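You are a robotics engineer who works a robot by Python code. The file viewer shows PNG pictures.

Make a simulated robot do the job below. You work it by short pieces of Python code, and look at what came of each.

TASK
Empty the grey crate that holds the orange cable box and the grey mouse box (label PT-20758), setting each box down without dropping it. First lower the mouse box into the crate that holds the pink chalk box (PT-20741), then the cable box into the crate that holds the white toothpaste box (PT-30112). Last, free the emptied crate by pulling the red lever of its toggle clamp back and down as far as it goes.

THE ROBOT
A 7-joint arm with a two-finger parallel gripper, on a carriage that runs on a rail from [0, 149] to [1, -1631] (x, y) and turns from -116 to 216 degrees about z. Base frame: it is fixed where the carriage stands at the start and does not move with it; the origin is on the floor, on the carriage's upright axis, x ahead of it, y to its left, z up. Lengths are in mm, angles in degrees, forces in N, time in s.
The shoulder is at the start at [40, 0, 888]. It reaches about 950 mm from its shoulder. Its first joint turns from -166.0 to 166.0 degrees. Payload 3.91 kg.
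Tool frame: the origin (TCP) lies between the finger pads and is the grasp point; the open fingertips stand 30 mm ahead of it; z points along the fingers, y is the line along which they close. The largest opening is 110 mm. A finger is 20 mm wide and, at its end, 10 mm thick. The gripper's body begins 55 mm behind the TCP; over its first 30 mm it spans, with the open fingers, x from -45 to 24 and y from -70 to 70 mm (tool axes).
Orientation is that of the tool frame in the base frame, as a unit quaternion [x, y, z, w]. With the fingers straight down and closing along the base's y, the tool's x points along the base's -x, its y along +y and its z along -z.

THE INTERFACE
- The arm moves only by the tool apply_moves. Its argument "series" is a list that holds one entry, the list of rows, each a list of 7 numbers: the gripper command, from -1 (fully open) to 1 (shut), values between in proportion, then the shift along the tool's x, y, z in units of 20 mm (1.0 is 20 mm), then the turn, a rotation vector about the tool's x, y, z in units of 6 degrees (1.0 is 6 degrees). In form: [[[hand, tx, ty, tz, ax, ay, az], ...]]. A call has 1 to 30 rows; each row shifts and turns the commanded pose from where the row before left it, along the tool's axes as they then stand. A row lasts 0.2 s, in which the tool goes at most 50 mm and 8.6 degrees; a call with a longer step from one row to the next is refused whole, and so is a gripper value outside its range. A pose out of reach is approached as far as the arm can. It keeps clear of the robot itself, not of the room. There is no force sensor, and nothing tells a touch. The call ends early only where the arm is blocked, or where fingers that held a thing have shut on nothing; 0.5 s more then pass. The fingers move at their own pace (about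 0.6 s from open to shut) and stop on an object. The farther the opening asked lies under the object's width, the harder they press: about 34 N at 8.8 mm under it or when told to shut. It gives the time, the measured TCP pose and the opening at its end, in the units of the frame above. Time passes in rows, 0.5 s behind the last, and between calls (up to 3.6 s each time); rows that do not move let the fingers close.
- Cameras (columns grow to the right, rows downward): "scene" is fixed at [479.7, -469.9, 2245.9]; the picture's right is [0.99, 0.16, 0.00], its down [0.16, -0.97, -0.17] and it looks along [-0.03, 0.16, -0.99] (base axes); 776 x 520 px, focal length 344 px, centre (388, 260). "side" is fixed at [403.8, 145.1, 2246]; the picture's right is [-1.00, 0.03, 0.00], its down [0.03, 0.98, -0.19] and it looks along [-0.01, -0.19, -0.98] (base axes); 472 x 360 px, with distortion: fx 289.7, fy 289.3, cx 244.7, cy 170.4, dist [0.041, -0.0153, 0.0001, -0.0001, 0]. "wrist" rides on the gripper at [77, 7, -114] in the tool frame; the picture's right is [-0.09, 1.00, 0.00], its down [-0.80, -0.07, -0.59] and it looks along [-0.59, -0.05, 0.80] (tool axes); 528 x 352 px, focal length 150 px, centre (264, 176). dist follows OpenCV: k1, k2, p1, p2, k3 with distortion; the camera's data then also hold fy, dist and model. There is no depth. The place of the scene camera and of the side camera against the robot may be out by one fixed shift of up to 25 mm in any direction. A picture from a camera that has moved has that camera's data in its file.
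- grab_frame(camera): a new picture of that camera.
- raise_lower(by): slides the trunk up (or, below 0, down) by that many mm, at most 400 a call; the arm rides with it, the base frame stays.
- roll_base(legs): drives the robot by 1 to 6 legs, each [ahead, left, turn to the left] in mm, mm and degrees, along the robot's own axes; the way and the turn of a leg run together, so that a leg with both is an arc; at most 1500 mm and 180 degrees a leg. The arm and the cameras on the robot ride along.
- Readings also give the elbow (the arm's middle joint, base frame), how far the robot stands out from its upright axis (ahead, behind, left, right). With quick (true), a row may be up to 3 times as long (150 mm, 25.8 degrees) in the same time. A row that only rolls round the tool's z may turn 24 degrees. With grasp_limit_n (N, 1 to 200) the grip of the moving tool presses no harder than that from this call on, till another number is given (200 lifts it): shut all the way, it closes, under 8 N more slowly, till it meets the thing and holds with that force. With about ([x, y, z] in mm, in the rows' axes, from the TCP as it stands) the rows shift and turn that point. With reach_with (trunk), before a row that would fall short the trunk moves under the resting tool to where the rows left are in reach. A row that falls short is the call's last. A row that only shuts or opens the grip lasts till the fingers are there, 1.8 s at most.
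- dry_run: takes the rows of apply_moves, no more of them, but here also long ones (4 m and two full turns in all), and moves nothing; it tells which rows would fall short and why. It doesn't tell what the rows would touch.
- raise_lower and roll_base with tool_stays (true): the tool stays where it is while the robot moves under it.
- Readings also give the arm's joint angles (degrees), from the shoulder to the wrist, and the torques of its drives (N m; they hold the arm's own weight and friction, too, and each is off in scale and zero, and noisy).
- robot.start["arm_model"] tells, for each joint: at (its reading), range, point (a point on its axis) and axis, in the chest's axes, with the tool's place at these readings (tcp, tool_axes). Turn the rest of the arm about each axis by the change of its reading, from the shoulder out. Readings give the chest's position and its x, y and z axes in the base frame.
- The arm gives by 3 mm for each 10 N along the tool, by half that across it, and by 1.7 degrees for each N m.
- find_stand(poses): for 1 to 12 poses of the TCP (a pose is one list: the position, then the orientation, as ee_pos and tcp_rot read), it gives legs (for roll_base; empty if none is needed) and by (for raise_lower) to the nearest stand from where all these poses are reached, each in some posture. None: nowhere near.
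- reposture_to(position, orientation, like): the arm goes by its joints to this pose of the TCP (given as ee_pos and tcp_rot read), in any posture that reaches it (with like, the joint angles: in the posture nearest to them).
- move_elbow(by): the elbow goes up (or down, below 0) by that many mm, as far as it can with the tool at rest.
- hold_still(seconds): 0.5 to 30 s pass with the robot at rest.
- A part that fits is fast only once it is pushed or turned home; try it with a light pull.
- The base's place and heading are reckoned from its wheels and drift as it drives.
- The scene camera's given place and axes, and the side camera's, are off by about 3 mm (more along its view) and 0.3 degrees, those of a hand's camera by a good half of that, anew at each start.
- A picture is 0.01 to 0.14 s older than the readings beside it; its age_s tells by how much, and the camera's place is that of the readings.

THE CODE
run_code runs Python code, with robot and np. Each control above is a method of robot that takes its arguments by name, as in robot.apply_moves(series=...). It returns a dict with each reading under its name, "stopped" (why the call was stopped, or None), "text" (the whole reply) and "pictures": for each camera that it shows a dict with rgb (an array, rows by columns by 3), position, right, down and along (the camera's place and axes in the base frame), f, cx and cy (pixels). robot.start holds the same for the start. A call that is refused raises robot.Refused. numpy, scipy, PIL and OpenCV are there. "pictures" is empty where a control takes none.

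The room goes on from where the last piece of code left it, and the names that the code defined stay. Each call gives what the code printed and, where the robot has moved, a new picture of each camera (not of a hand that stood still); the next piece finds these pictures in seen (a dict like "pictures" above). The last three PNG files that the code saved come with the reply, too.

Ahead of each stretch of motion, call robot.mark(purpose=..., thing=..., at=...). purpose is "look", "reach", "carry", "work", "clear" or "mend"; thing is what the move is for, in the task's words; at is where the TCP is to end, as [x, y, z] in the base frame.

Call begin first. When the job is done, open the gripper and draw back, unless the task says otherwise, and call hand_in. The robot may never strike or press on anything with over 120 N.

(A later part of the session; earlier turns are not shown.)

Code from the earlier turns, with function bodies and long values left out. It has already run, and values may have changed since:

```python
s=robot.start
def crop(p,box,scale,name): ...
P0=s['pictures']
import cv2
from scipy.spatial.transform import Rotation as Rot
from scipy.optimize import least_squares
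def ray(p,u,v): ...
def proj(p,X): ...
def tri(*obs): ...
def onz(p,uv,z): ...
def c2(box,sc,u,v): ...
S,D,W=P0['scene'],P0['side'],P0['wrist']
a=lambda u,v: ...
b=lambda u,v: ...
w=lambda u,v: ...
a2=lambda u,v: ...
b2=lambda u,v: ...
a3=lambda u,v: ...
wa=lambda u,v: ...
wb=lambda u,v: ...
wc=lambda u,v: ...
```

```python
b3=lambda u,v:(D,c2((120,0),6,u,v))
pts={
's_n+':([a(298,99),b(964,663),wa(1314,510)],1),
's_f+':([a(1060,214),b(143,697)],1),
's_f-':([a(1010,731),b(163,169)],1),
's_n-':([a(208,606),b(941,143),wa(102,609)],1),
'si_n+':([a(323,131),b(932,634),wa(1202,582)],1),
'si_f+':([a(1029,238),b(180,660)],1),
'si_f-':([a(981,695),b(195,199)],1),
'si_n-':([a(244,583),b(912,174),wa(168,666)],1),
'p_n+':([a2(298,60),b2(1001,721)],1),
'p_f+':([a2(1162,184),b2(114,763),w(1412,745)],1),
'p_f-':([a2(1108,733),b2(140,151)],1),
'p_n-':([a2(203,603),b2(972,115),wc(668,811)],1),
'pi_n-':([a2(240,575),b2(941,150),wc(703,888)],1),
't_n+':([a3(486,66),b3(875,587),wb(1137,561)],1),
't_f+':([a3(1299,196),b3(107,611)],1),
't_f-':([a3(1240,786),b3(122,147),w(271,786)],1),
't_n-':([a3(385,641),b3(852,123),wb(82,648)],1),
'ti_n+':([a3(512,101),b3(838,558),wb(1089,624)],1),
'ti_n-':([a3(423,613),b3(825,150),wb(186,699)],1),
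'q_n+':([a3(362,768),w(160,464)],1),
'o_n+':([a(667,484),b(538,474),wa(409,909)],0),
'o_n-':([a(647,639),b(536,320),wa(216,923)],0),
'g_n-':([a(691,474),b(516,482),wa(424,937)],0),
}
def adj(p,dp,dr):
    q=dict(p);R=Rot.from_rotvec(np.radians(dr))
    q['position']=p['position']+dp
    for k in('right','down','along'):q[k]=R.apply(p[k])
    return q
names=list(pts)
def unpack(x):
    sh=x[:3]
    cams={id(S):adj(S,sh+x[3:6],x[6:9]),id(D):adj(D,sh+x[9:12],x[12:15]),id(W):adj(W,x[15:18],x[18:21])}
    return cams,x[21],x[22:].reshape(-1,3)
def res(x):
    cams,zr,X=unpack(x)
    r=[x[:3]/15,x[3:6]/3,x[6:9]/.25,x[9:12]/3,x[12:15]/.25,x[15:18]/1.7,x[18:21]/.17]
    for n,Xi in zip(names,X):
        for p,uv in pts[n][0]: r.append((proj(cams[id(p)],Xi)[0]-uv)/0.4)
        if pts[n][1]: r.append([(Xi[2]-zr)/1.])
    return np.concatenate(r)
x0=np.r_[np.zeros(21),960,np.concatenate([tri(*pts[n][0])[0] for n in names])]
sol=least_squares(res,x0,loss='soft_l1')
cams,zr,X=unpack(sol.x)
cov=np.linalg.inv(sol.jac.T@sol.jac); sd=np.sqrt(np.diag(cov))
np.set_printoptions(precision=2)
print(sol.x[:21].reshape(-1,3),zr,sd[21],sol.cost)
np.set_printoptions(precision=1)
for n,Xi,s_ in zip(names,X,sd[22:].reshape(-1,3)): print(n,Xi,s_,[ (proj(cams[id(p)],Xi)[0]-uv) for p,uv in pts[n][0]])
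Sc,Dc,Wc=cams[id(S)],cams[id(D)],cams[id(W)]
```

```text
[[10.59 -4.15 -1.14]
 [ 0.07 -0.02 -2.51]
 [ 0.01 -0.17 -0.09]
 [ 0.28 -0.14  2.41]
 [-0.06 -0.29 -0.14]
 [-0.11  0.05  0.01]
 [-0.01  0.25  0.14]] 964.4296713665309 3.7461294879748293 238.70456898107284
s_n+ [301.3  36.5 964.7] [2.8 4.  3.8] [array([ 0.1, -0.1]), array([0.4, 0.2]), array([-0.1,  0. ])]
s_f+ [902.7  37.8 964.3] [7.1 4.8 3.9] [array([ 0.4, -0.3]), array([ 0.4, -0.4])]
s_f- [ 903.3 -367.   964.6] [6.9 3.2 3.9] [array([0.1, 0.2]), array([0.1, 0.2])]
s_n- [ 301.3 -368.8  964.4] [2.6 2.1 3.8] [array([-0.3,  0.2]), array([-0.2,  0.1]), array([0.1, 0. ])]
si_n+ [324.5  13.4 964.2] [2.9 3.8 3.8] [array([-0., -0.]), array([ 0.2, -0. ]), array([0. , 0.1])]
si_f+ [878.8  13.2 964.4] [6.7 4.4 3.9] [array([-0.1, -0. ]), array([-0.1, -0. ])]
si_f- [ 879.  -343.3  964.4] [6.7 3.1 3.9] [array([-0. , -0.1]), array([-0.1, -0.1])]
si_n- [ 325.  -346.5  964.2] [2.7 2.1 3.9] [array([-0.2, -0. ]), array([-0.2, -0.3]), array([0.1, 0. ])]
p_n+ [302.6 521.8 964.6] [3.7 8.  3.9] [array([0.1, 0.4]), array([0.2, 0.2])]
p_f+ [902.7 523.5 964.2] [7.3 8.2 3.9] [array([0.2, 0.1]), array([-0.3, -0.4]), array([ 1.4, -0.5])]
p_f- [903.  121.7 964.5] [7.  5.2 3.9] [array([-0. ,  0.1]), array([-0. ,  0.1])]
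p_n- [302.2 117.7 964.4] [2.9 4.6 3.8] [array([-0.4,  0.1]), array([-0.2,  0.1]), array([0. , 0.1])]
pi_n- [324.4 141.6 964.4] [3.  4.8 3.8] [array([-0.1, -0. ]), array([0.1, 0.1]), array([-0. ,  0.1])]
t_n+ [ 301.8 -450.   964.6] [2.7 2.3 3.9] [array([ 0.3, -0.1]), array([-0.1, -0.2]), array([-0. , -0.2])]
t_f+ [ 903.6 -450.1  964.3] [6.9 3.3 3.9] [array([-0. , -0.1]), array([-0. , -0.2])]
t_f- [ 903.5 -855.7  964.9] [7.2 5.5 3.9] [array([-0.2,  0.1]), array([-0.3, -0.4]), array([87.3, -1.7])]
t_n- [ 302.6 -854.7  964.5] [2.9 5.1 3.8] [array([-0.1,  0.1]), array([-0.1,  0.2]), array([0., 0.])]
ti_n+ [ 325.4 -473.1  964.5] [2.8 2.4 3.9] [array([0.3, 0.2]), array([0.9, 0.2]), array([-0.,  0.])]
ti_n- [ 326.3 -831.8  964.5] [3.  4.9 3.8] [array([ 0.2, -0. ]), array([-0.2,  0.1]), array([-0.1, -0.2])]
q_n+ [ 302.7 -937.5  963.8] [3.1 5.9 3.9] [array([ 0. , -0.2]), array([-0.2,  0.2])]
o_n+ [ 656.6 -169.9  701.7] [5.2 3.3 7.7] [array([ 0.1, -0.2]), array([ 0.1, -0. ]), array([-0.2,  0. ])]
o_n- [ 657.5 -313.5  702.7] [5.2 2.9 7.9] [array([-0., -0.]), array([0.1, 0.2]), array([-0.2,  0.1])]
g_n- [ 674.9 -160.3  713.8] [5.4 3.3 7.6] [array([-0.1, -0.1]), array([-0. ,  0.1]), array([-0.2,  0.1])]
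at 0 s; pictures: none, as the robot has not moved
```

```python
pts['t_f-']=([a3(1240,786),b3(122,147)],1)
sol=least_squares(res,sol.x,loss='soft_l1')
cams,zr,X=unpack(sol.x)
np.set_printoptions(precision=2)
print(sol.x[:21].reshape(-1,3),zr,sol.cost)
np.set_printoptions(precision=1)
for n,Xi in zip(names,X): print(n,Xi)
Sc,Dc,Wc=cams[id(S)],cams[id(D)],cams[id(W)]
def tric(*obs): return tri(*[(cams.get(id(p),p),uv) for p,uv in obs])
print('orange')
for o1,o2 in [((667,484),(538,474)),((751,493),(453,474)),((732,651),(453,322)),((647,639),(536,320))]:
    print(tric(a(*o1),b(*o2)))
print('grey')
for o1,o2 in [((724,337),(502,630)),((799,346),(422,631)),((781,487),(423,483)),((691,474),(516,482)),((696,419),(516,539))]:
    print(tric(a(*o1),b(*o2)))
a4=lambda u,v:(S,c2((250,220),10,u,v)); a5=lambda u,v:(S,c2((245,440),14,u,v))
print('lever top',tric(a4(915,230),b(1002,417),wa(487,315)))
print('lever red bottom',tric(a4(850,245),wa(467,208)))
print('pad',tric(a4(965,275),b(968,433),wa(427,325)))
print('tooth lever top',tric(a3(403,340),b3(910,432),wb(703,348)))
print('tooth lever bot',tric(a3(372,328),b3(940,458),wb(717,243)))
print('pink lever top',tric(a2(186,478),b2(1037,343),wc(785,435)))
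print('pink lever bot',tric(a2(143,508),b2(1068,338),wc(703,305)))
print('open lever tip',tric(a5(172,437),b3(1062,12),w(17,172)))
print('open lever red start',tric(a5(396,450),b3(1000,18),w(91,238)))
# average several frames for sharper crops
def avg(cam,n=12):
    fr=[robot.grab_frame(camera=cam)['pictures'][cam] for i in range(n)]
    q=dict(fr[-1]);q['rgb']=np.mean([f['rgb'].astype(float) for f in fr],0).round().astype(np.uint8);return q
r=robot.grab_frame(camera='wrist');print(r['text'])
crop(W,(0,45,110,140),11,'a.png')
crop(D,(255,140,300,190),20,'b.png')
```

```text
[[12.62 -4.28 -1.3 ]
 [ 0.19 -0.   -2.28]
 [-0.   -0.14 -0.08]
 [ 0.2  -0.16  2.18]
 [-0.09 -0.26 -0.14]
 [-0.12  0.05  0.02]
 [-0.06  0.01  0.12]] 965.0509422160574 16.376789397717125
s_n+ [302.8  35.7 965.3]
s_f+ [903.7  37.  964.9]
s_f- [ 904.5 -367.4  965.2]
s_n- [ 302.8 -369.2  965.1]
si_n+ [326.   12.7 964.9]
si_f+ [879.9  12.5 965. ]
si_f- [ 880.1 -343.7  965. ]
si_n- [ 326.6 -346.9  964.9]
p_n+ [304.  520.5 965.2]
p_f+ [903.6 522.3 965. ]
p_f- [904.  120.8 965.1]
p_n- [303.7 116.8 965. ]
pi_n- [325.8 140.7 965. ]
t_n+ [ 303.3 -450.4  965.2]
t_f+ [ 904.7 -450.5  964.9]
t_f- [ 905.  -855.3  964.9]
t_n- [ 304.1 -855.4  965.3]
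ti_n+ [ 326.9 -473.6  965.2]
ti_n- [ 327.7 -832.4  965.3]
q_n+ [ 304.2 -938.1  964.7]
o_n+ [ 657.6 -170.9  705. ]
o_n- [ 658.5 -314.1  706.2]
g_n- [ 675.9 -161.2  717.1]
orange
(array([ 658.1, -171.1,  700.4]), [0.3, 0.3])
(array([ 732. , -170.5,  716.1]), [0.0, 0.0])
(array([ 734.1, -313.8,  710.2]), [0.3, 0.3])
(array([ 658.6, -314.5,  705.6]), [0.1, 0.1])
grey
(array([689.6, -29.1, 710.7]), [0.4, 0.4])
(array([757.4, -29.7, 720.8]), [0.0, 0.0])
(array([ 757.2, -162. ,  722.1]), [0.2, 0.2])
(array([ 676.2, -161.5,  714.7]), [0.3, 0.3])
(array([ 675.3, -110. ,  713.6]), [0.9, 0.9])
lever top (array([ 248.1, -190.5,  790.2]), [0.5, 2.6, 2.4])
lever red bottom (array([ 212.9, -192.7,  744.6]), [0.6, 0.6])
pad (array([ 265. , -194.3,  710.8]), [4.4, 3.1, 2.6])
tooth lever top (array([ 250.3, -675.8,  795.3]), [0.5, 0.8, 0.9])
tooth lever bot (array([ 215. , -678.3,  742.4]), [1.3, 1.8, 0.5])
pink lever top (array([247.8, 294.6, 792.8]), [2.7, 2.8, 0.1])
pink lever bot (array([213.4, 294.3, 744.2]), [3.7, 2.0, 1.9])
open lever tip (array([   69.6, -1161.5,   723.4]), [2.0, 2.7, 1.9])
open lever red start (array([  129.7, -1162.9,   710.7]), [0.6, 1.7, 1.1])
taken
at 0 s; pictures: a.png, b.png
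```

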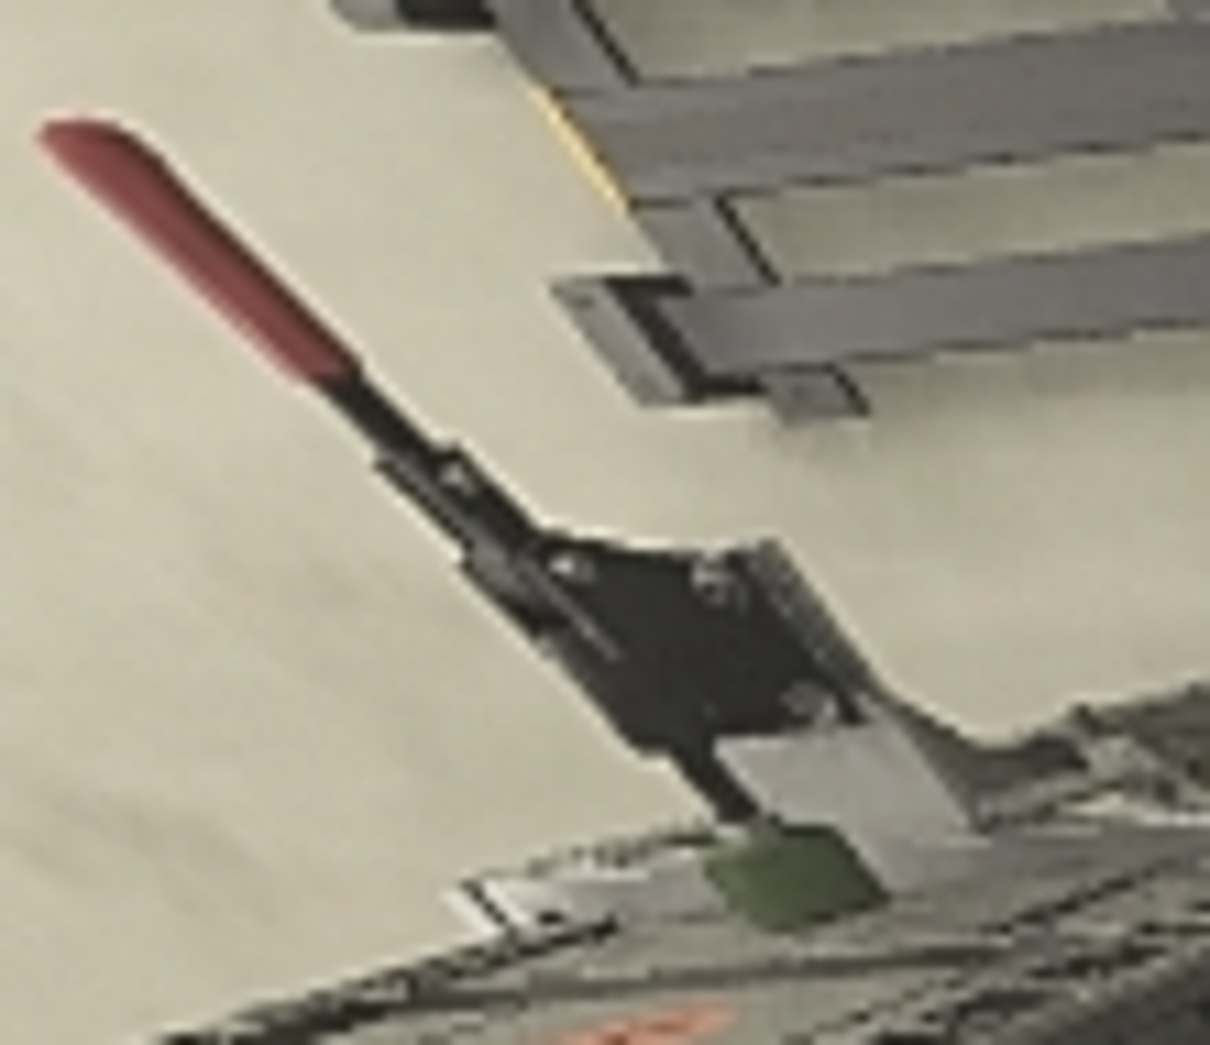

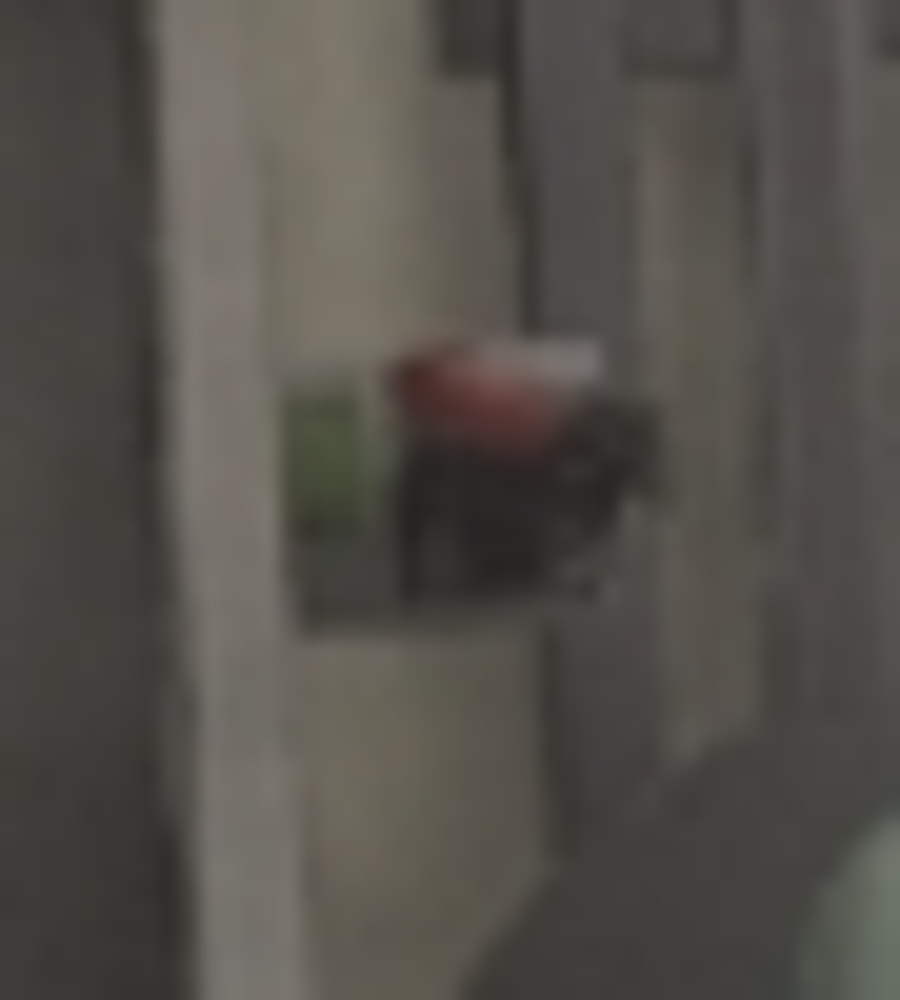

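```python
AM=robot.start['arm_model']
q0=np.array(AM['at']);PT=np.array(AM['point']);AX=np.array(AM['axis']);AX/=np.linalg.norm(AX,axis=1)[:,None]
RNG=np.array(AM['range'])
def fk(q,chest=(0,0,888.2),Rc=np.eye(3)):
    R=np.eye(3);t=np.zeros(3);P=[]
    for i in range(7):
        P.append(R@PT[i]+t)
        Ri=Rot.from_rotvec(AX[i]*np.radians(q[i]-q0[i])).as_matrix()
        t=t+R@(PT[i]-Ri@PT[i]);R=R@Ri
    P.append(R@np.array(AM['tcp'])+t)
    return np.array(P)@Rc.T+chest, Rc@R@np.array(AM['tool_axes']).T
print(fk(np.zeros(7),(0,0,0)))
def Rdown(xdir_deg):
    # fingers down, tool x (camera side) toward the given heading
    c,s_=np.cos(np.radians(xdir_deg)),np.sin(np.radians(xdir_deg))
    x=np.array([c,s_,0]);z=np.array([0,0,-1.]);return np.c_[x,np.cross(z,x),z]
def ik(p,R,chest,qi,w3=0.05,Rc=np.eye(3)):
    def f(q):
        P,Rq=fk(q,chest,Rc)
        return np.r_[P[-1]-p,Rot.from_matrix(Rq@R.T).as_rotvec()*300,w3*q[2],0.002*(q-qi)]
    r=least_squares(f,np.clip(qi,RNG[:,0]+.1,RNG[:,1]-.1),bounds=(RNG[:,0],RNG[:,1]))
    return r.x,np.linalg.norm(r.fun[:6])
CR={'pink':(118,521),'src':(-368,36),'tooth':(-855,-450),'q':(-1342,-938)}
rim=[]
for y0,y1 in CR.values():
    for d in(0,23):
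        xs=np.linspace(303+d,904-d,61);ys=np.linspace(y0+d,y1-d,41)
        rim+= [(x,y,965) for x in xs for y in(ys[0],ys[-1])]+[(x,y,965) for y in ys for x in(xs[0],xs[-1])]
rim=np.array(rim)
def segd(A,B,Q=rim):
    t=np.clip((Q-A)@(B-A)/((B-A)@(B-A)),0,1);return np.linalg.norm(Q-A-t[:,None]*(B-A),axis=1).min()
def clear(P): return [round(segd(P[1],P[3])),round(segd(P[3],P[5]))]
for h in(980,1020,1060,1100,1140):
    for n,p,hd,cy in[('mouse',(717,-95,708),-90,0),('pink',(630,320,708),-90,0),('orange',(696,-242,706),90,0),('orange-',(696,-225,706),-90,0),('tooth',(580,-650,706),90,-650)]:
        q,e=ik(np.array(p,float),Rdown(hd),(0,cy,h),np.array([0,60,0,60,0,60,0.]))
        P,_=fk(q,(0,cy,h));print(h,n,q,round(e,1),P[3],clear(P))
print('cam housing',[onz(Sc,a4(*uv)[1],1335) for uv in[(122,350),(155,280),(235,388),(245,305)]])
print('body',[onz(Sc,a4(*uv)[1],1300) for uv in[(405,600),(585,640),(655,270)]])
print('floor',tric(a(340,245),b(926,625))) 
print('orange bottom',[onz(Wc,wa(218,890)[1],z) for z in(660,670,680)])
r=robot.dry_run(series=[[[-1,-10,5,0,0,0,0]]]);print(r)
```

```text
(array([[  40. ,    0. , -160. ],
       [  40. ,    0. ,    0. ],
       [  40. ,    0. ,  114. ],
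       [  77.8,   -0. ,  380. ],
       [  40. ,   -0. ,  495.2],
       [  40. ,   -0. ,  739.9],
       [  40.1,   -0. ,  809.9],
       [  40. ,   -0. ,  944.9]]), array([[ 1., -0.,  0.],
       [ 0.,  1.,  0.],
       [-0., -0.,  1.]]))
980 mouse [  8.   68.    0.1  56.8  -0.1  55.2 -97.9] 0.0 [ 402.9  -51.1 1087.3] [89, 92]
980 pink [-28.4  65.8   0.1  61.5  -0.1  52.7 -61.5] 0.0 [ 358.4  172.4 1101.3] [108, 109]
980 orange [20.2 71.3 -0.1 50.   0.1 58.7 69.7] 0.0 [ 389.1 -128.6 1065.9] [78, 116]
980 orange- [  19.    70.1    0.1   52.6   -0.1   57.3 -108.9] 0.0 [ 390.1 -120.3 1073.6] [82, 126]
980 tooth [-0.1 50.1 -0.2 97.6  0.2 32.3 89.8] 0.0 [ 355.6 -649.4 1195. ] [160, 166]
1020 mouse [  8.   72.3   0.1  54.7  -0.1  53.  -97.9] 0.0 [ 409.8  -52.1 1099.5] [109, 94]
1020 pink [-28.4  70.1   0.1  59.6  -0.1  50.3 -61.5] 0.0 [ 365.5  176.2 1113.9] [126, 115]
1020 orange [20.2 75.7 -0.1 47.6  0.1 56.7 69.7] 0.0 [ 394.3 -130.5 1077. ] [96, 116]
1020 orange- [  19.    74.5    0.1   50.2   -0.1   55.3 -108.9] 0.0 [ 395.8 -122.3 1085.1] [101, 132]
1020 tooth [-0.1 54.9 -0.2 96.1  0.3 29.  89.8] 0.0 [ 372.6 -649.3 1207.6] [177, 177]
1060 mouse [  8.   77.1   0.1  51.5  -0.1  51.4 -97.9] 0.0 [ 415.1  -52.9 1108.1] [128, 95]
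1060 pink [-28.4  74.8   0.1  56.7  -0.1  48.5 -61.5] 0.0 [ 371.1  179.3 1123.2] [143, 120]
1060 orange [20.2 80.8 -0.1 43.7  0.1 55.5 69.7] 0.0 [ 397.6 -131.7 1083.7] [112, 116]
1060 orange- [  19.    79.4    0.1   46.7   -0.1   53.9 -108.9] 0.0 [ 399.8 -123.6 1092.5] [118, 132]
1060 tooth [-0.2 59.9 -0.2 94.   0.4 26.1 89.7] 0.0 [ 387.8 -649.1 1217.7] [195, 177]
1100 mouse [  8.   82.5   0.1  47.   -0.1  50.6 -97.9] 0.0 [ 417.9  -53.2 1112.4] [144, 95]
1100 pink [-28.4  80.    0.1  52.7  -0.1  47.4 -61.5] 0.0 [ 374.8  181.3 1129. ] [157, 122]
1100 orange [20.2 86.6 -0.1 38.   0.1 55.4 69.7] 0.0 [ 398.  -131.9 1084.4] [123, 116]
1100 orange- [  19.    85.1    0.1   41.4   -0.1   53.5 -108.9] 0.0 [ 401.1 -124.  1094.8] [131, 132]
1100 tooth [-0.2 65.1 -0.2 91.1  0.5 23.7 89.6] 0.0 [ 400.7 -649.  1225.4] [214, 177]
1140 mouse [  8.   88.7   0.1  40.5  -0.1  50.8 -98. ] 0.0 [ 417.   -53.1 1111. ] [153, 95]
1140 pink [-28.4  85.8   0.1  47.1  -0.1  47.1 -61.5] 0.0 [ 375.6  181.8 1130.3] [167, 123]
1140 orange [20.2 94.2 -0.  28.5  0.  57.2 69.7] 0.0 [ 392.9 -130.1 1074.1] [120, 116]
1140 orange- [  19.    92.     0.1   33.4   -0.1   54.6 -108.9] 0.0 [ 397.9 -122.9 1088.9] [133, 132]
1140 tooth [-0.2 70.5 -0.3 87.6  0.7 21.9 89.5] 0.0 [ 410.8 -648.8 1231. ] [233, 177]
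cam housing [array([ 135.8, -362.8, 1335. ]), array([ 140.5, -342.7, 1335. ]), array([ 167.9, -368.2, 1335. ]), array([ 165.8, -345.7, 1335. ])]
body [array([ 214. , -414.7, 1300. ]), array([ 265. , -417.8, 1300. ]), array([ 264.2, -313. , 1300. ])]
floor (array([325.1, -14.5, 762.6]), [7.7, 7.7])
orange bottom [array([ 662.6, -307.6,  660. ]), array([ 655. , -308.4,  670. ]), array([ 647.4, -309.1,  680. ])]
{'stopped': None, 'text': 'every row is in reach', 'every row is in reach': '', 'pictures': {}}
at 0 s; pictures: scene, wrist, side
```

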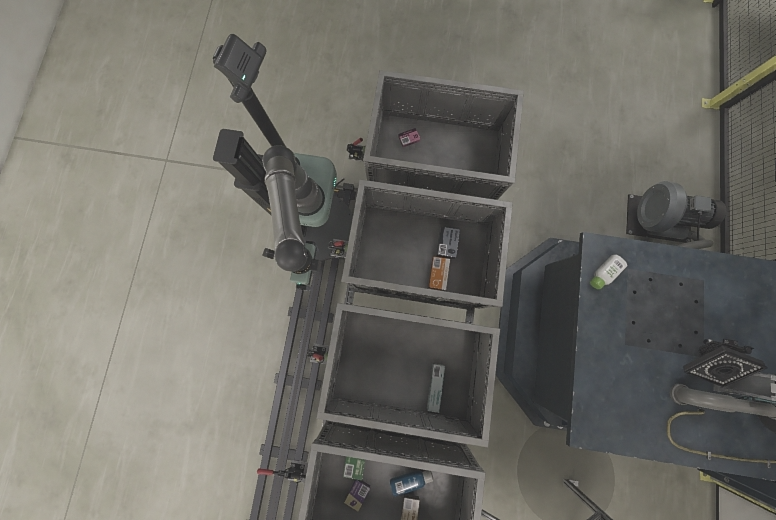

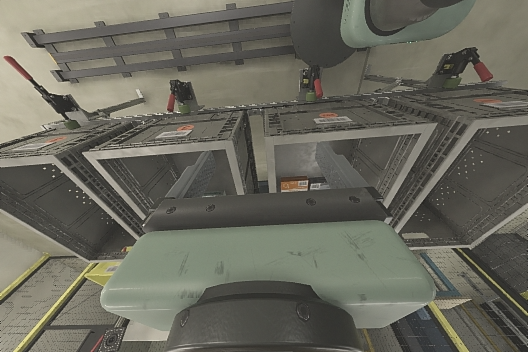

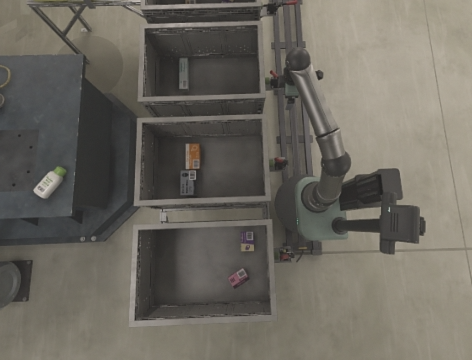

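```python
from scipy.spatial.transform import Slerp
st={'p':np.array(s['ee_pos']),'R':Rot.from_quat(s['tcp_rot']).as_matrix(),'r':s}
def upd(r,show=True):
    st['p']=np.array(r['ee_pos']);st['R']=Rot.from_quat(r['tcp_rot']).as_matrix();st['r']=r
    if show: print(r['text'],'\nstopped:',r['stopped'])
    return r
def curve(wps,blend=80):
    wps=[np.array(w_,float) for w_ in wps];out=[wps[0]]
    for i in range(1,len(wps)-1):
        A,B,C=wps[i-1:i+2];la,lc=np.linalg.norm(A-B),np.linalg.norm(C-B)
        bl=blend[i-1] if hasattr(blend,'__len__') else blend
        ra=min(bl,la*(1 if i==1 else .5));rc=min(bl,lc*(1 if i==len(wps)-2 else .5))
        P_,Q_=B+(A-B)/la*ra,B+(C-B)/lc*rc
        for t in np.linspace(0,1,25): out.append((1-t)**2*P_+2*t*(1-t)*B+t*t*Q_)
    out.append(wps[-1]);out=np.array(out)
    L=np.r_[0,np.cumsum(np.linalg.norm(np.diff(out,axis=0),axis=1))]
    return out,L
def profile(n,up=2,dn=3):
    v=np.ones(n)
    for i in range(n): v[i]=min(1,(i+1)/(up+1),(n-i)/(dn+1))
    return np.cumsum(v)/v.sum()
def plan(wps,R1=None,v=45,blend=80,rot=(0,1),up=2,dn=3,p0=None,R0=None,wmax=8.2):
    p0=st['p'] if p0 is None else p0;R0=st['R'] if R0 is None else R0;R1=R0 if R1 is None else R1
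    c,L=curve([p0]+list(wps),blend);sl=Slerp([0,1],Rot.from_matrix([R0,R1]))
    ang=np.degrees(Rot.from_matrix(R0.T@R1).magnitude())
    for n in range(1,200):
        u=profile(n,up,dn);ur=np.clip((u-rot[0])/(rot[1]-rot[0]),0,1)
        if np.diff(np.r_[0,u]).max()*L[-1]<=v and np.diff(np.r_[0,ur]).max()*ang<=wmax:break
    return [(np.array([np.interp(x*L[-1],L,c[:,k]) for k in range(3)]),sl(y).as_matrix()) for x,y in zip(u,ur)]
def rows(poses,g,p0=None,R0=None):
    p=st['p'] if p0 is None else p0;R=st['R'] if R0 is None else R0;out=[]
    for i,(q,Q) in enumerate(poses):
        gi=g[i] if hasattr(g,'__len__') else g
        out.append([float(gi)]+list(map(float,R.T@(q-p)/20))+list(map(float,np.degrees(Rot.from_matrix(R.T@Q).as_rotvec())/6)));p,R=q,Q
    return out
def go(poses,g,show=True,**kw):
    rw=rows(poses,g);assert len(rw)<=30,len(rw)
    d=robot.dry_run(series=[rw])['text']
    assert 'every row is in reach' in d,d
    return upd(robot.apply_moves(series=[rw],**kw),show)
robot.mark(purpose='reach',thing='grey mouse box',at=[716,-97,705])
upd(robot.raise_lower(by=190,tool_stays=True))
ps=plan([(716,-100,1120),(716,-100,820)],Rdown(-90),blend=170,rot=(0,.72))
print(len(ps))
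r=go(ps,-1)
```

```text
time_s: 3.4
ee_pos: [235.7, -367.0, 1206.1]
tcp_rot: [-0.001, 1.0, 0.0, 0.0]
width: 110.1
joint angles: [36.7, 3.1, -26.3, 100.3, 1.4, 77.0, -63.3]
joint torques: [-0.1, -9.24, -1.52, -7.72, -0.14, 0.04, -0.05]
elbow: [72.8, -46.0, 1454.8]
trunk travel left (down, up): [-523.0, 67.0]
robot x, y, heading: [2.9, 0.7, -0.2]
stands out: [288.0, 209.0, 360.0, 1841.0]
chest position: [-0.2, 0.1, 1077.0]
chest axes: [[1.0, 0.0, 0.0], [0.0, 1.0, 0.0], [0.0, 0.0, 1.0]] 
stopped: None
21
time_s: 8.0
ee_pos: [715.7, -99.1, 819.7]
tcp_rot: [-0.706, 0.708, -0.001, 0.001]
width: 110.1
joint angles: [10.3, 66.5, 4.0, 57.6, -4.3, 55.9, -96.2]
joint torques: [-0.3, -24.07, -1.06, -7.07, -0.11, 0.1, -0.06]
elbow: [395.8, -62.8, 1194.1]
joints allow a turn about the tool's z of: [290.0, -90.0]
trunk travel left (down, up): [-523.0, 67.0]
robot x, y, heading: [2.9, 0.7, -0.2]
stands out: [786.0, 209.0, 360.0, 1841.0]
chest position: [-0.3, 0.1, 1076.9]
chest axes: [[1.0, 0.0, 0.0001], [0.0, 1.0, 0.0], [-0.0001, 0.0, 1.0]] 
stopped: None
at 8 s; pictures: scene, wrist, side
```

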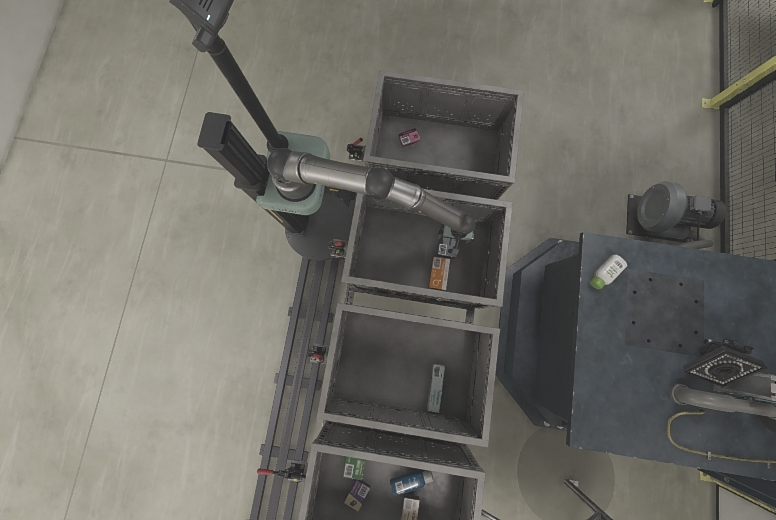

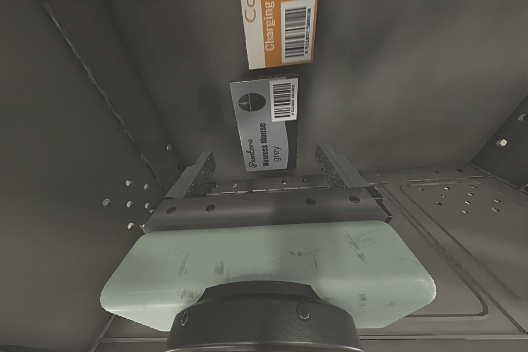

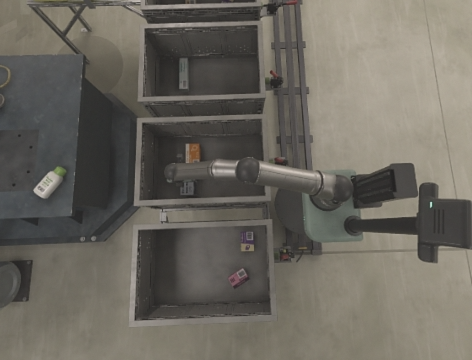

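```python
W1=seen['wrist'];print({k:v for k,v in W1.items() if k!='rgb'})
crop(W1,(180,0,360,200),6,'a.png')
```

```text
{'position': array([ 708.2, -178. ,  934.1]), 'right': array([-1. ,  0.1, -0. ]), 'down': array([0.1, 0.8, 0.6]), 'along': array([ 0.1,  0.6, -0.8]), 'f': 150.3, 'cx': 264.0, 'cy': 176.0, 'age_s': 0.088}
at 8 s; pictures: a.png
```

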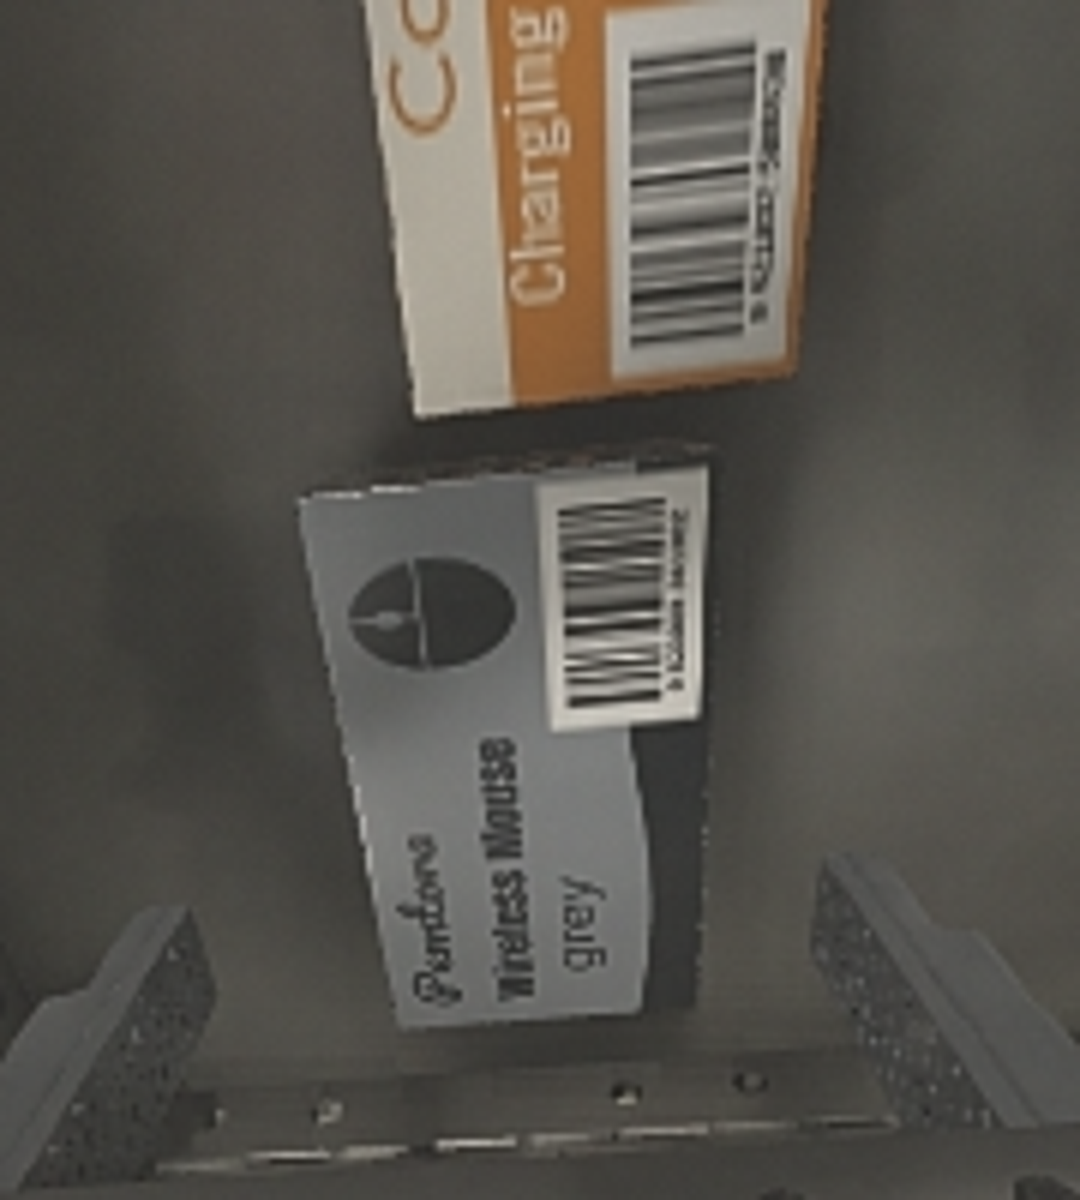

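```python
w1=lambda u,v:(W1,c2((180,0),6,u,v))
print('label corner',tric(w1(708,466),wa(424,937)),tric(w1(708,466),wa(424,937),a(691,474),b(516,482)))
print('orange corner',tric(w1(797,374),wa(409,909)),tric(w1(797,374),wa(409,909),a(667,484),b(538,474)))
print('g far+',tric(w1(399,1028),a(799,346),b(422,631)))
print('g far-',tric(w1(297,498),a(781,487),b(423,483)))
for z in(710,716,722):
    print(z,[onz(W1,w1(*uv)[1],z) for uv in[(297,498),(723,455),(697,1008),(399,1028)]])
for z in(700,706,712):
    print(z,[onz(W1,w1(*uv)[1],z) for uv in[(416,419),(797,374),(361,0),(829,0)]])
for z in(660,666,672):
    print('bottom',z,[onz(W1,w1(*uv)[1],z) for uv in[(345,470),(705,442)]],'floor/wall',[onz(W1,w1(*uv)[1],z) for uv in[(250,1087),(800,1048)]])
print('finger tips',[onz(W1,w1(*uv)[1],789.7) for uv in[(188,905),(218,990),(826,858),(811,945)]])
```

```text
label corner (array([ 670.1, -162.2,  723.9]), [0.3, 0.3]) (array([ 673.1, -161.6,  721.8]), [3.4, 0.9, 2.8, 2.2])
orange corner (array([ 651.3, -173.7,  713.7]), [1.0, 1.0]) (array([ 654.6, -172.2,  711. ]), [4.4, 1.1, 2.4, 3.9])
g far+ (array([756.2, -29.6, 717.7]), [3.6, 1.8, 1.9])
g far- (array([ 755.6, -162.5,  720.7]), [3.8, 1.8, 2.1])
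710 [array([ 754.1, -162.8,  710. ]), array([ 664.5, -162.5,  710. ]), array([664.6, -24.7, 710. ]), array([754.2, -25.3, 710. ])]
716 [array([ 752.8, -163.2,  716. ]), array([ 665.7, -162.9,  716. ]), array([665.8, -28.8, 716. ]), array([752.9, -29.4, 716. ])]
722 [array([ 751.6, -163.6,  722. ]), array([ 666.8, -163.3,  722. ]), array([667. , -32.9, 722. ]), array([751.7, -33.5, 722. ])]
700 [array([ 727.7, -174. ,  700. ]), array([ 648.1, -174.5,  700. ]), array([ 728.5, -233.5,  700. ]), array([ 647.9, -226.3,  700. ])]
706 [array([ 727.2, -174.1,  706. ]), array([ 649.6, -174.6,  706. ]), array([ 728. , -232.1,  706. ]), array([ 649.5, -225. ,  706. ])]
712 [array([ 726.7, -174.2,  712. ]), array([ 651.2, -174.7,  712. ]), array([ 727.5, -230.6,  712. ]), array([ 651. , -223.8,  712. ])]
bottom 660 [array([ 750.7, -164.4,  660. ]), array([ 659.4, -162.1,  660. ])] floor/wall [array([826.6,  31.3, 660. ]), array([615.6,  31. , 660. ])]
bottom 666 [array([ 749.8, -164.7,  666. ]), array([ 660.5, -162.5,  666. ])] floor/wall [array([824. ,  26.7, 666. ]), array([617.7,  26.5, 666. ])]
bottom 672 [array([ 748.8, -165. ,  672. ]), array([ 661.5, -162.8,  672. ])] floor/wall [array([821.4,  22.2, 672. ]), array([619.7,  21.9, 672. ])]
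finger tips [array([ 771. , -109.3,  789.7]), array([770.6, -91.3, 789.7]), array([ 659.3, -108.3,  789.7]), array([659.9, -91.3, 789.7])]
at 8 s; pictures: none, as the robot has not moved
```

```python
robot.mark(purpose='reach',thing='grey mouse box',at=[709.7,-97,714])
ps=plan([(709.7,-97,775),(709.7,-97,714)],Rdown(-90),v=28,blend=25,up=1,dn=2)
ps=ps+[ps[-1]]*2
r=go(ps,[-1]*(len(ps)-1)+[1],grasp_limit_n=20)
```

```text
time_s: 11.1
ee_pos: [711.6, -98.1, 715.6]
tcp_rot: [-0.707, 0.707, 0.001, 0.001]
width: 83.2
joint angles: [10.1, 77.4, 4.1, 52.8, -5.1, 49.9, -95.8]
joint torques: [0.4, -24.02, -0.79, -6.58, 0.04, -0.04, -0.06]
elbow: [415.4, -63.5, 1121.5]
joints allow a turn about the tool's z of: [290.0, -90.0]
trunk travel left (down, up): [-523.0, 67.0]
robot x, y, heading: [2.9, 0.7, -0.2]
stands out: [768.0, 209.0, 360.0, 1841.0]
chest position: [-0.2, 0.1, 1076.9]
chest axes: [[1.0, 0.0, 0.0], [0.0, 1.0, 0.0], [0.0, 0.0, 1.0]] 
stopped: None
at 11 s; pictures: scene, wrist, side
```

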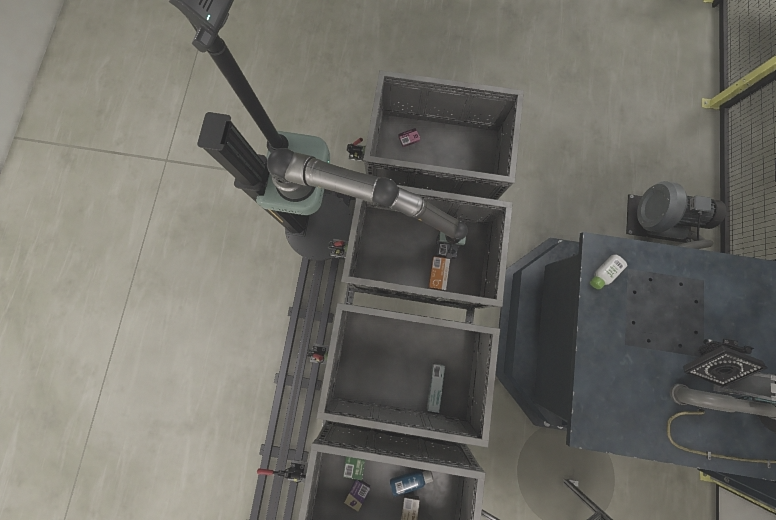

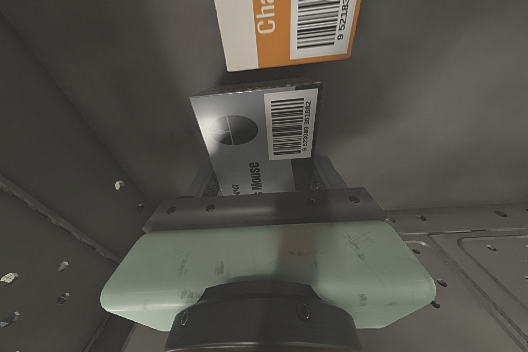

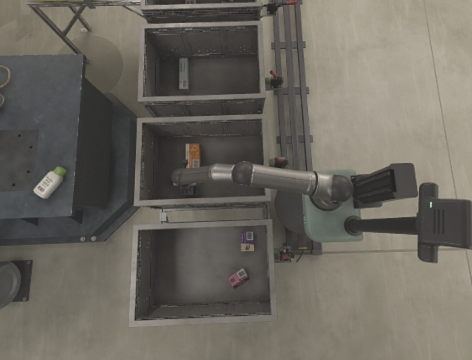

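```python
W2=seen['wrist'];grasp1=st['p'].copy()
crop(W2,(180,0,380,200),6,'a.png')
```

```text
at 11 s; pictures: a.png
```

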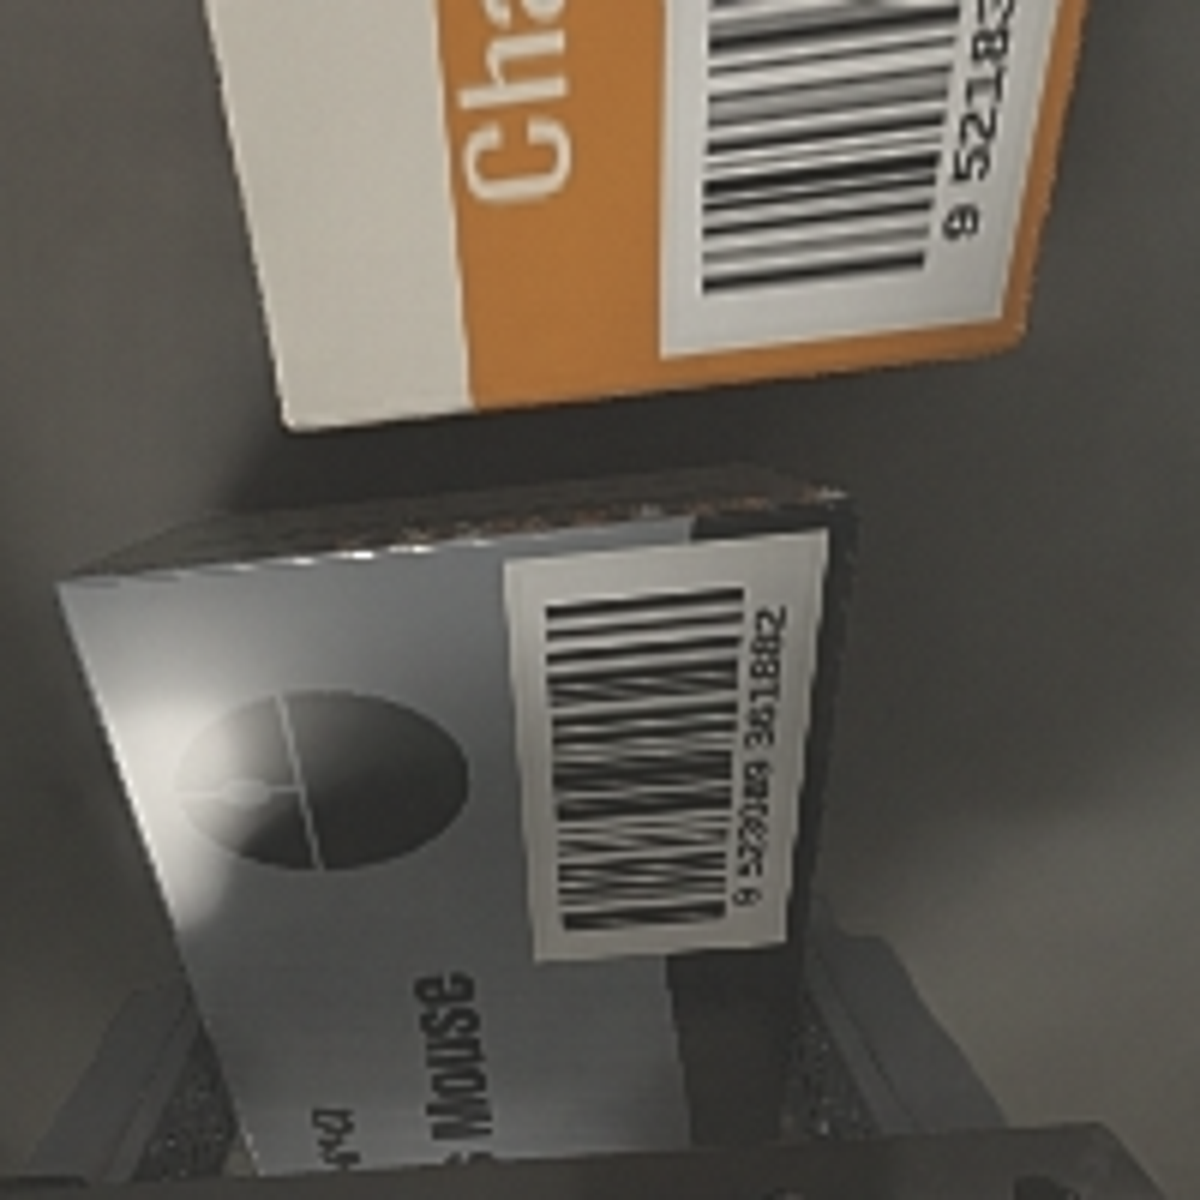

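```python
w2=lambda u,v:(W2,c2((180,0),6,u,v))
for z in(706,710,714,718):
    A=[onz(W1,w1(*uv)[1],z) for uv in[(416,419),(797,374)]];B=[onz(W2,w2(*uv)[1],z) for uv in[(287,433),(1024,346)]]
    print(z,np.linalg.norm(A[0]-A[1]),np.linalg.norm(B[0]-B[1]),A,B)
for z in(718,722,726):
    A=[onz(W1,w1(*uv)[1],z) for uv in[(297,498),(723,455)]];B=[onz(W2,w2(*uv)[1],z) for uv in[(53,583),(860,494)]]
    print(z,np.linalg.norm(A[0]-A[1]),np.linalg.norm(B[0]-B[1]),A,B)
for z in(666,672,678):
    B=[onz(W2,w2(*uv)[1],z) for uv in[(195,517),(752,459)]];print(z,np.linalg.norm(B[0]-B[1]),B)
print('purple',[onz(Dc,b2(*uv)[1],700) for uv in[(783,190),(865,187),(866,307),(786,311)]])
print('pink',[onz(Dc,b2(*uv)[1],700) for uv in[(836,471),(748,533),(707,467),(796,406)]])
print('tooth',[tric(a3(*o1),b3(*o2))[0] for o1,o2 in[((966,369),(408,533)),((1026,377),(355,535)),((997,613),(357,348)),((938,605),(407,347))]])
ps=plan([(711,-92,800),(700,-90,1075),(650,315,1075),(650,315,770)],Rdown(-90),blend=[30,100,100],v=48)
print(len(ps))
q=np.array(st['r']['joint angles'])
for p,R in ps:
    q,e=ik(p,R,(0,0,1077),q);P,_=fk(q,(0,0,1077));print(p,round(e),clear(P))
```

```text
706 77.6243032021022 80.75375062810808 [array([ 727.2, -174.1,  706. ]), array([ 649.6, -174.6,  706. ])] [array([ 729.4, -172.2,  706. ]), array([ 648.7, -172.7,  706. ])]
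710 76.26307035331486 78.13612499996842 [array([ 726.9, -174.2,  710. ]), array([ 650.6, -174.6,  710. ])] [array([ 728.6, -172.2,  710. ]), array([ 650.5, -172.7,  710. ])]
714 74.9018375045274 75.51849937182877 [array([ 726.6, -174.2,  714. ]), array([ 651.7, -174.7,  714. ])] [array([ 727.8, -172.3,  714. ]), array([ 652.3, -172.8,  714. ])]
718 73.54060465574007 72.9008737436891 [array([ 726.2, -174.3,  718. ]), array([ 652.7, -174.8,  718. ])] [array([ 727. , -172.3,  718. ]), array([ 654.1, -172.8,  718. ])]
718 86.37250710336455 87.77344860669784 [array([ 752.4, -163.4,  718. ]), array([ 666.1, -163. ,  718. ])] [array([ 756. , -161.2,  718. ]), array([ 668.2, -161.8,  718. ])]
722 84.77375639344574 84.62179874649324 [array([ 751.6, -163.6,  722. ]), array([ 666.8, -163.3,  722. ])] [array([ 754.2, -161.7,  722. ]), array([ 669.6, -162.2,  722. ])]
726 83.17500568352703 81.47014888628864 [array([ 750.8, -163.9,  726. ]), array([ 667.6, -163.6,  726. ])] [array([ 752.3, -162.1,  726. ]), array([ 670.9, -162.7,  726. ])]
666 86.14616934336284 [array([ 754.3, -162.2,  666. ]), array([ 668.1, -162.1,  666. ])]
672 82.98290731117083 [array([ 752.4, -162.6,  672. ]), array([ 669.5, -162.5,  672. ])]
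678 79.81964527897883 [array([ 750.6, -163.1,  678. ]), array([ 670.8, -163. ,  678. ])]
purple [array([446.7, 169.9, 700. ]), array([375.4, 169.7, 700. ]), array([378.6, 270.1, 700. ]), array([447.2, 271.1, 700. ])]
pink [array([409.2, 401.8, 700. ]), array([484.5, 448.1, 700. ]), array([517.6, 395. , 700. ]), array([441.2, 348.8, 700. ])]
tooth [array([ 719.4, -636.4,  710.9]), array([ 769.9, -634.8,  713. ]), array([ 769.9, -828.6,  711.7]), array([ 721.6, -830.9,  707.3])]
24
[711.5 -97.  731. ] 0 [152, 102]
[711.3 -94.8 761.9] 0 [168, 106]
[710.5 -92.2 808.2] 0 [188, 116]
[708.8 -91.6 854.6] 0 [205, 142]
[707.  -91.3 901. ] 0 [219, 176]
[705.1 -90.9 947.4] 0 [231, 215]
[703.1 -89.6 993.7] 0 [239, 255]
[ 699.7  -75.4 1037.3] 0 [247, 291]
[ 694.2  -40.6 1066.4] 0 [253, 311]
[ 688.3    4.4 1074.9] 0 [256, 315]
[ 682.7   50.5 1075. ] 0 [258, 315]
[ 677.    96.6 1075. ] 0 [259, 316]
[ 671.3  142.6 1075. ] 0 [259, 315]
[ 665.6  188.7 1075. ] 0 [257, 319]
[ 659.9  234.7 1073.9] 0 [254, 327]
[ 654.6  278.1 1059.7] 0 [249, 321]
[ 651.   306.7 1024.3] 0 [243, 301]
[650.  314.9 978.9] 0 [237, 273]
[650.  315.  932.5] 0 [229, 241]
[650. 315. 886.] 0 [217, 210]
[650.  315.  839.6] 0 [201, 181]
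[650.  315.  804.8] 0 [187, 161]
[650.  315.  781.6] 0 [176, 149]
[650. 315. 770.] 0 [170, 143]
at 11 s; pictures: none, as the robot has not moved
```

```python
robot.mark(purpose='carry',thing='grey mouse box',at=[650,315,715])
ps=plan([(711,-93,800),(700,-92,1080),(650,315,1080),(650,315,755)],Rdown(-90),blend=[30,100,100],v=48)
r=go(ps,1)
W3=r['pictures']['wrist'] if 'wrist' in r['pictures'] else robot.grab_frame(camera='wrist')['pictures']['wrist']
crop(W3,(0,0,528,352),3,'a.png')
```

```text
time_s: 16.4
ee_pos: [647.9, 315.0, 753.5]
tcp_rot: [0.707, -0.707, -0.001, 0.002]
width: 83.6
joint angles: [-24.8, 74.3, 5.7, 53.0, -6.8, 53.2, -59.5]
joint torques: [0.12, -25.25, -1.04, -6.95, -0.04, -0.06, -0.06]
elbow: [379.6, 161.8, 1144.1]
joints allow a turn about the tool's z of: [260.0, -130.0]
trunk travel left (down, up): [-523.0, 67.0]
robot x, y, heading: [2.9, 0.7, -0.2]
stands out: [707.0, 209.0, 370.0, 1841.0]
chest position: [-0.2, 0.1, 1077.4]
chest axes: [[1.0, 0.0, 0.0], [0.0, 1.0, 0.0], [0.0, 0.0, 1.0]] 
stopped: None
at 16 s; pictures: scene, wrist, side, a.png
```

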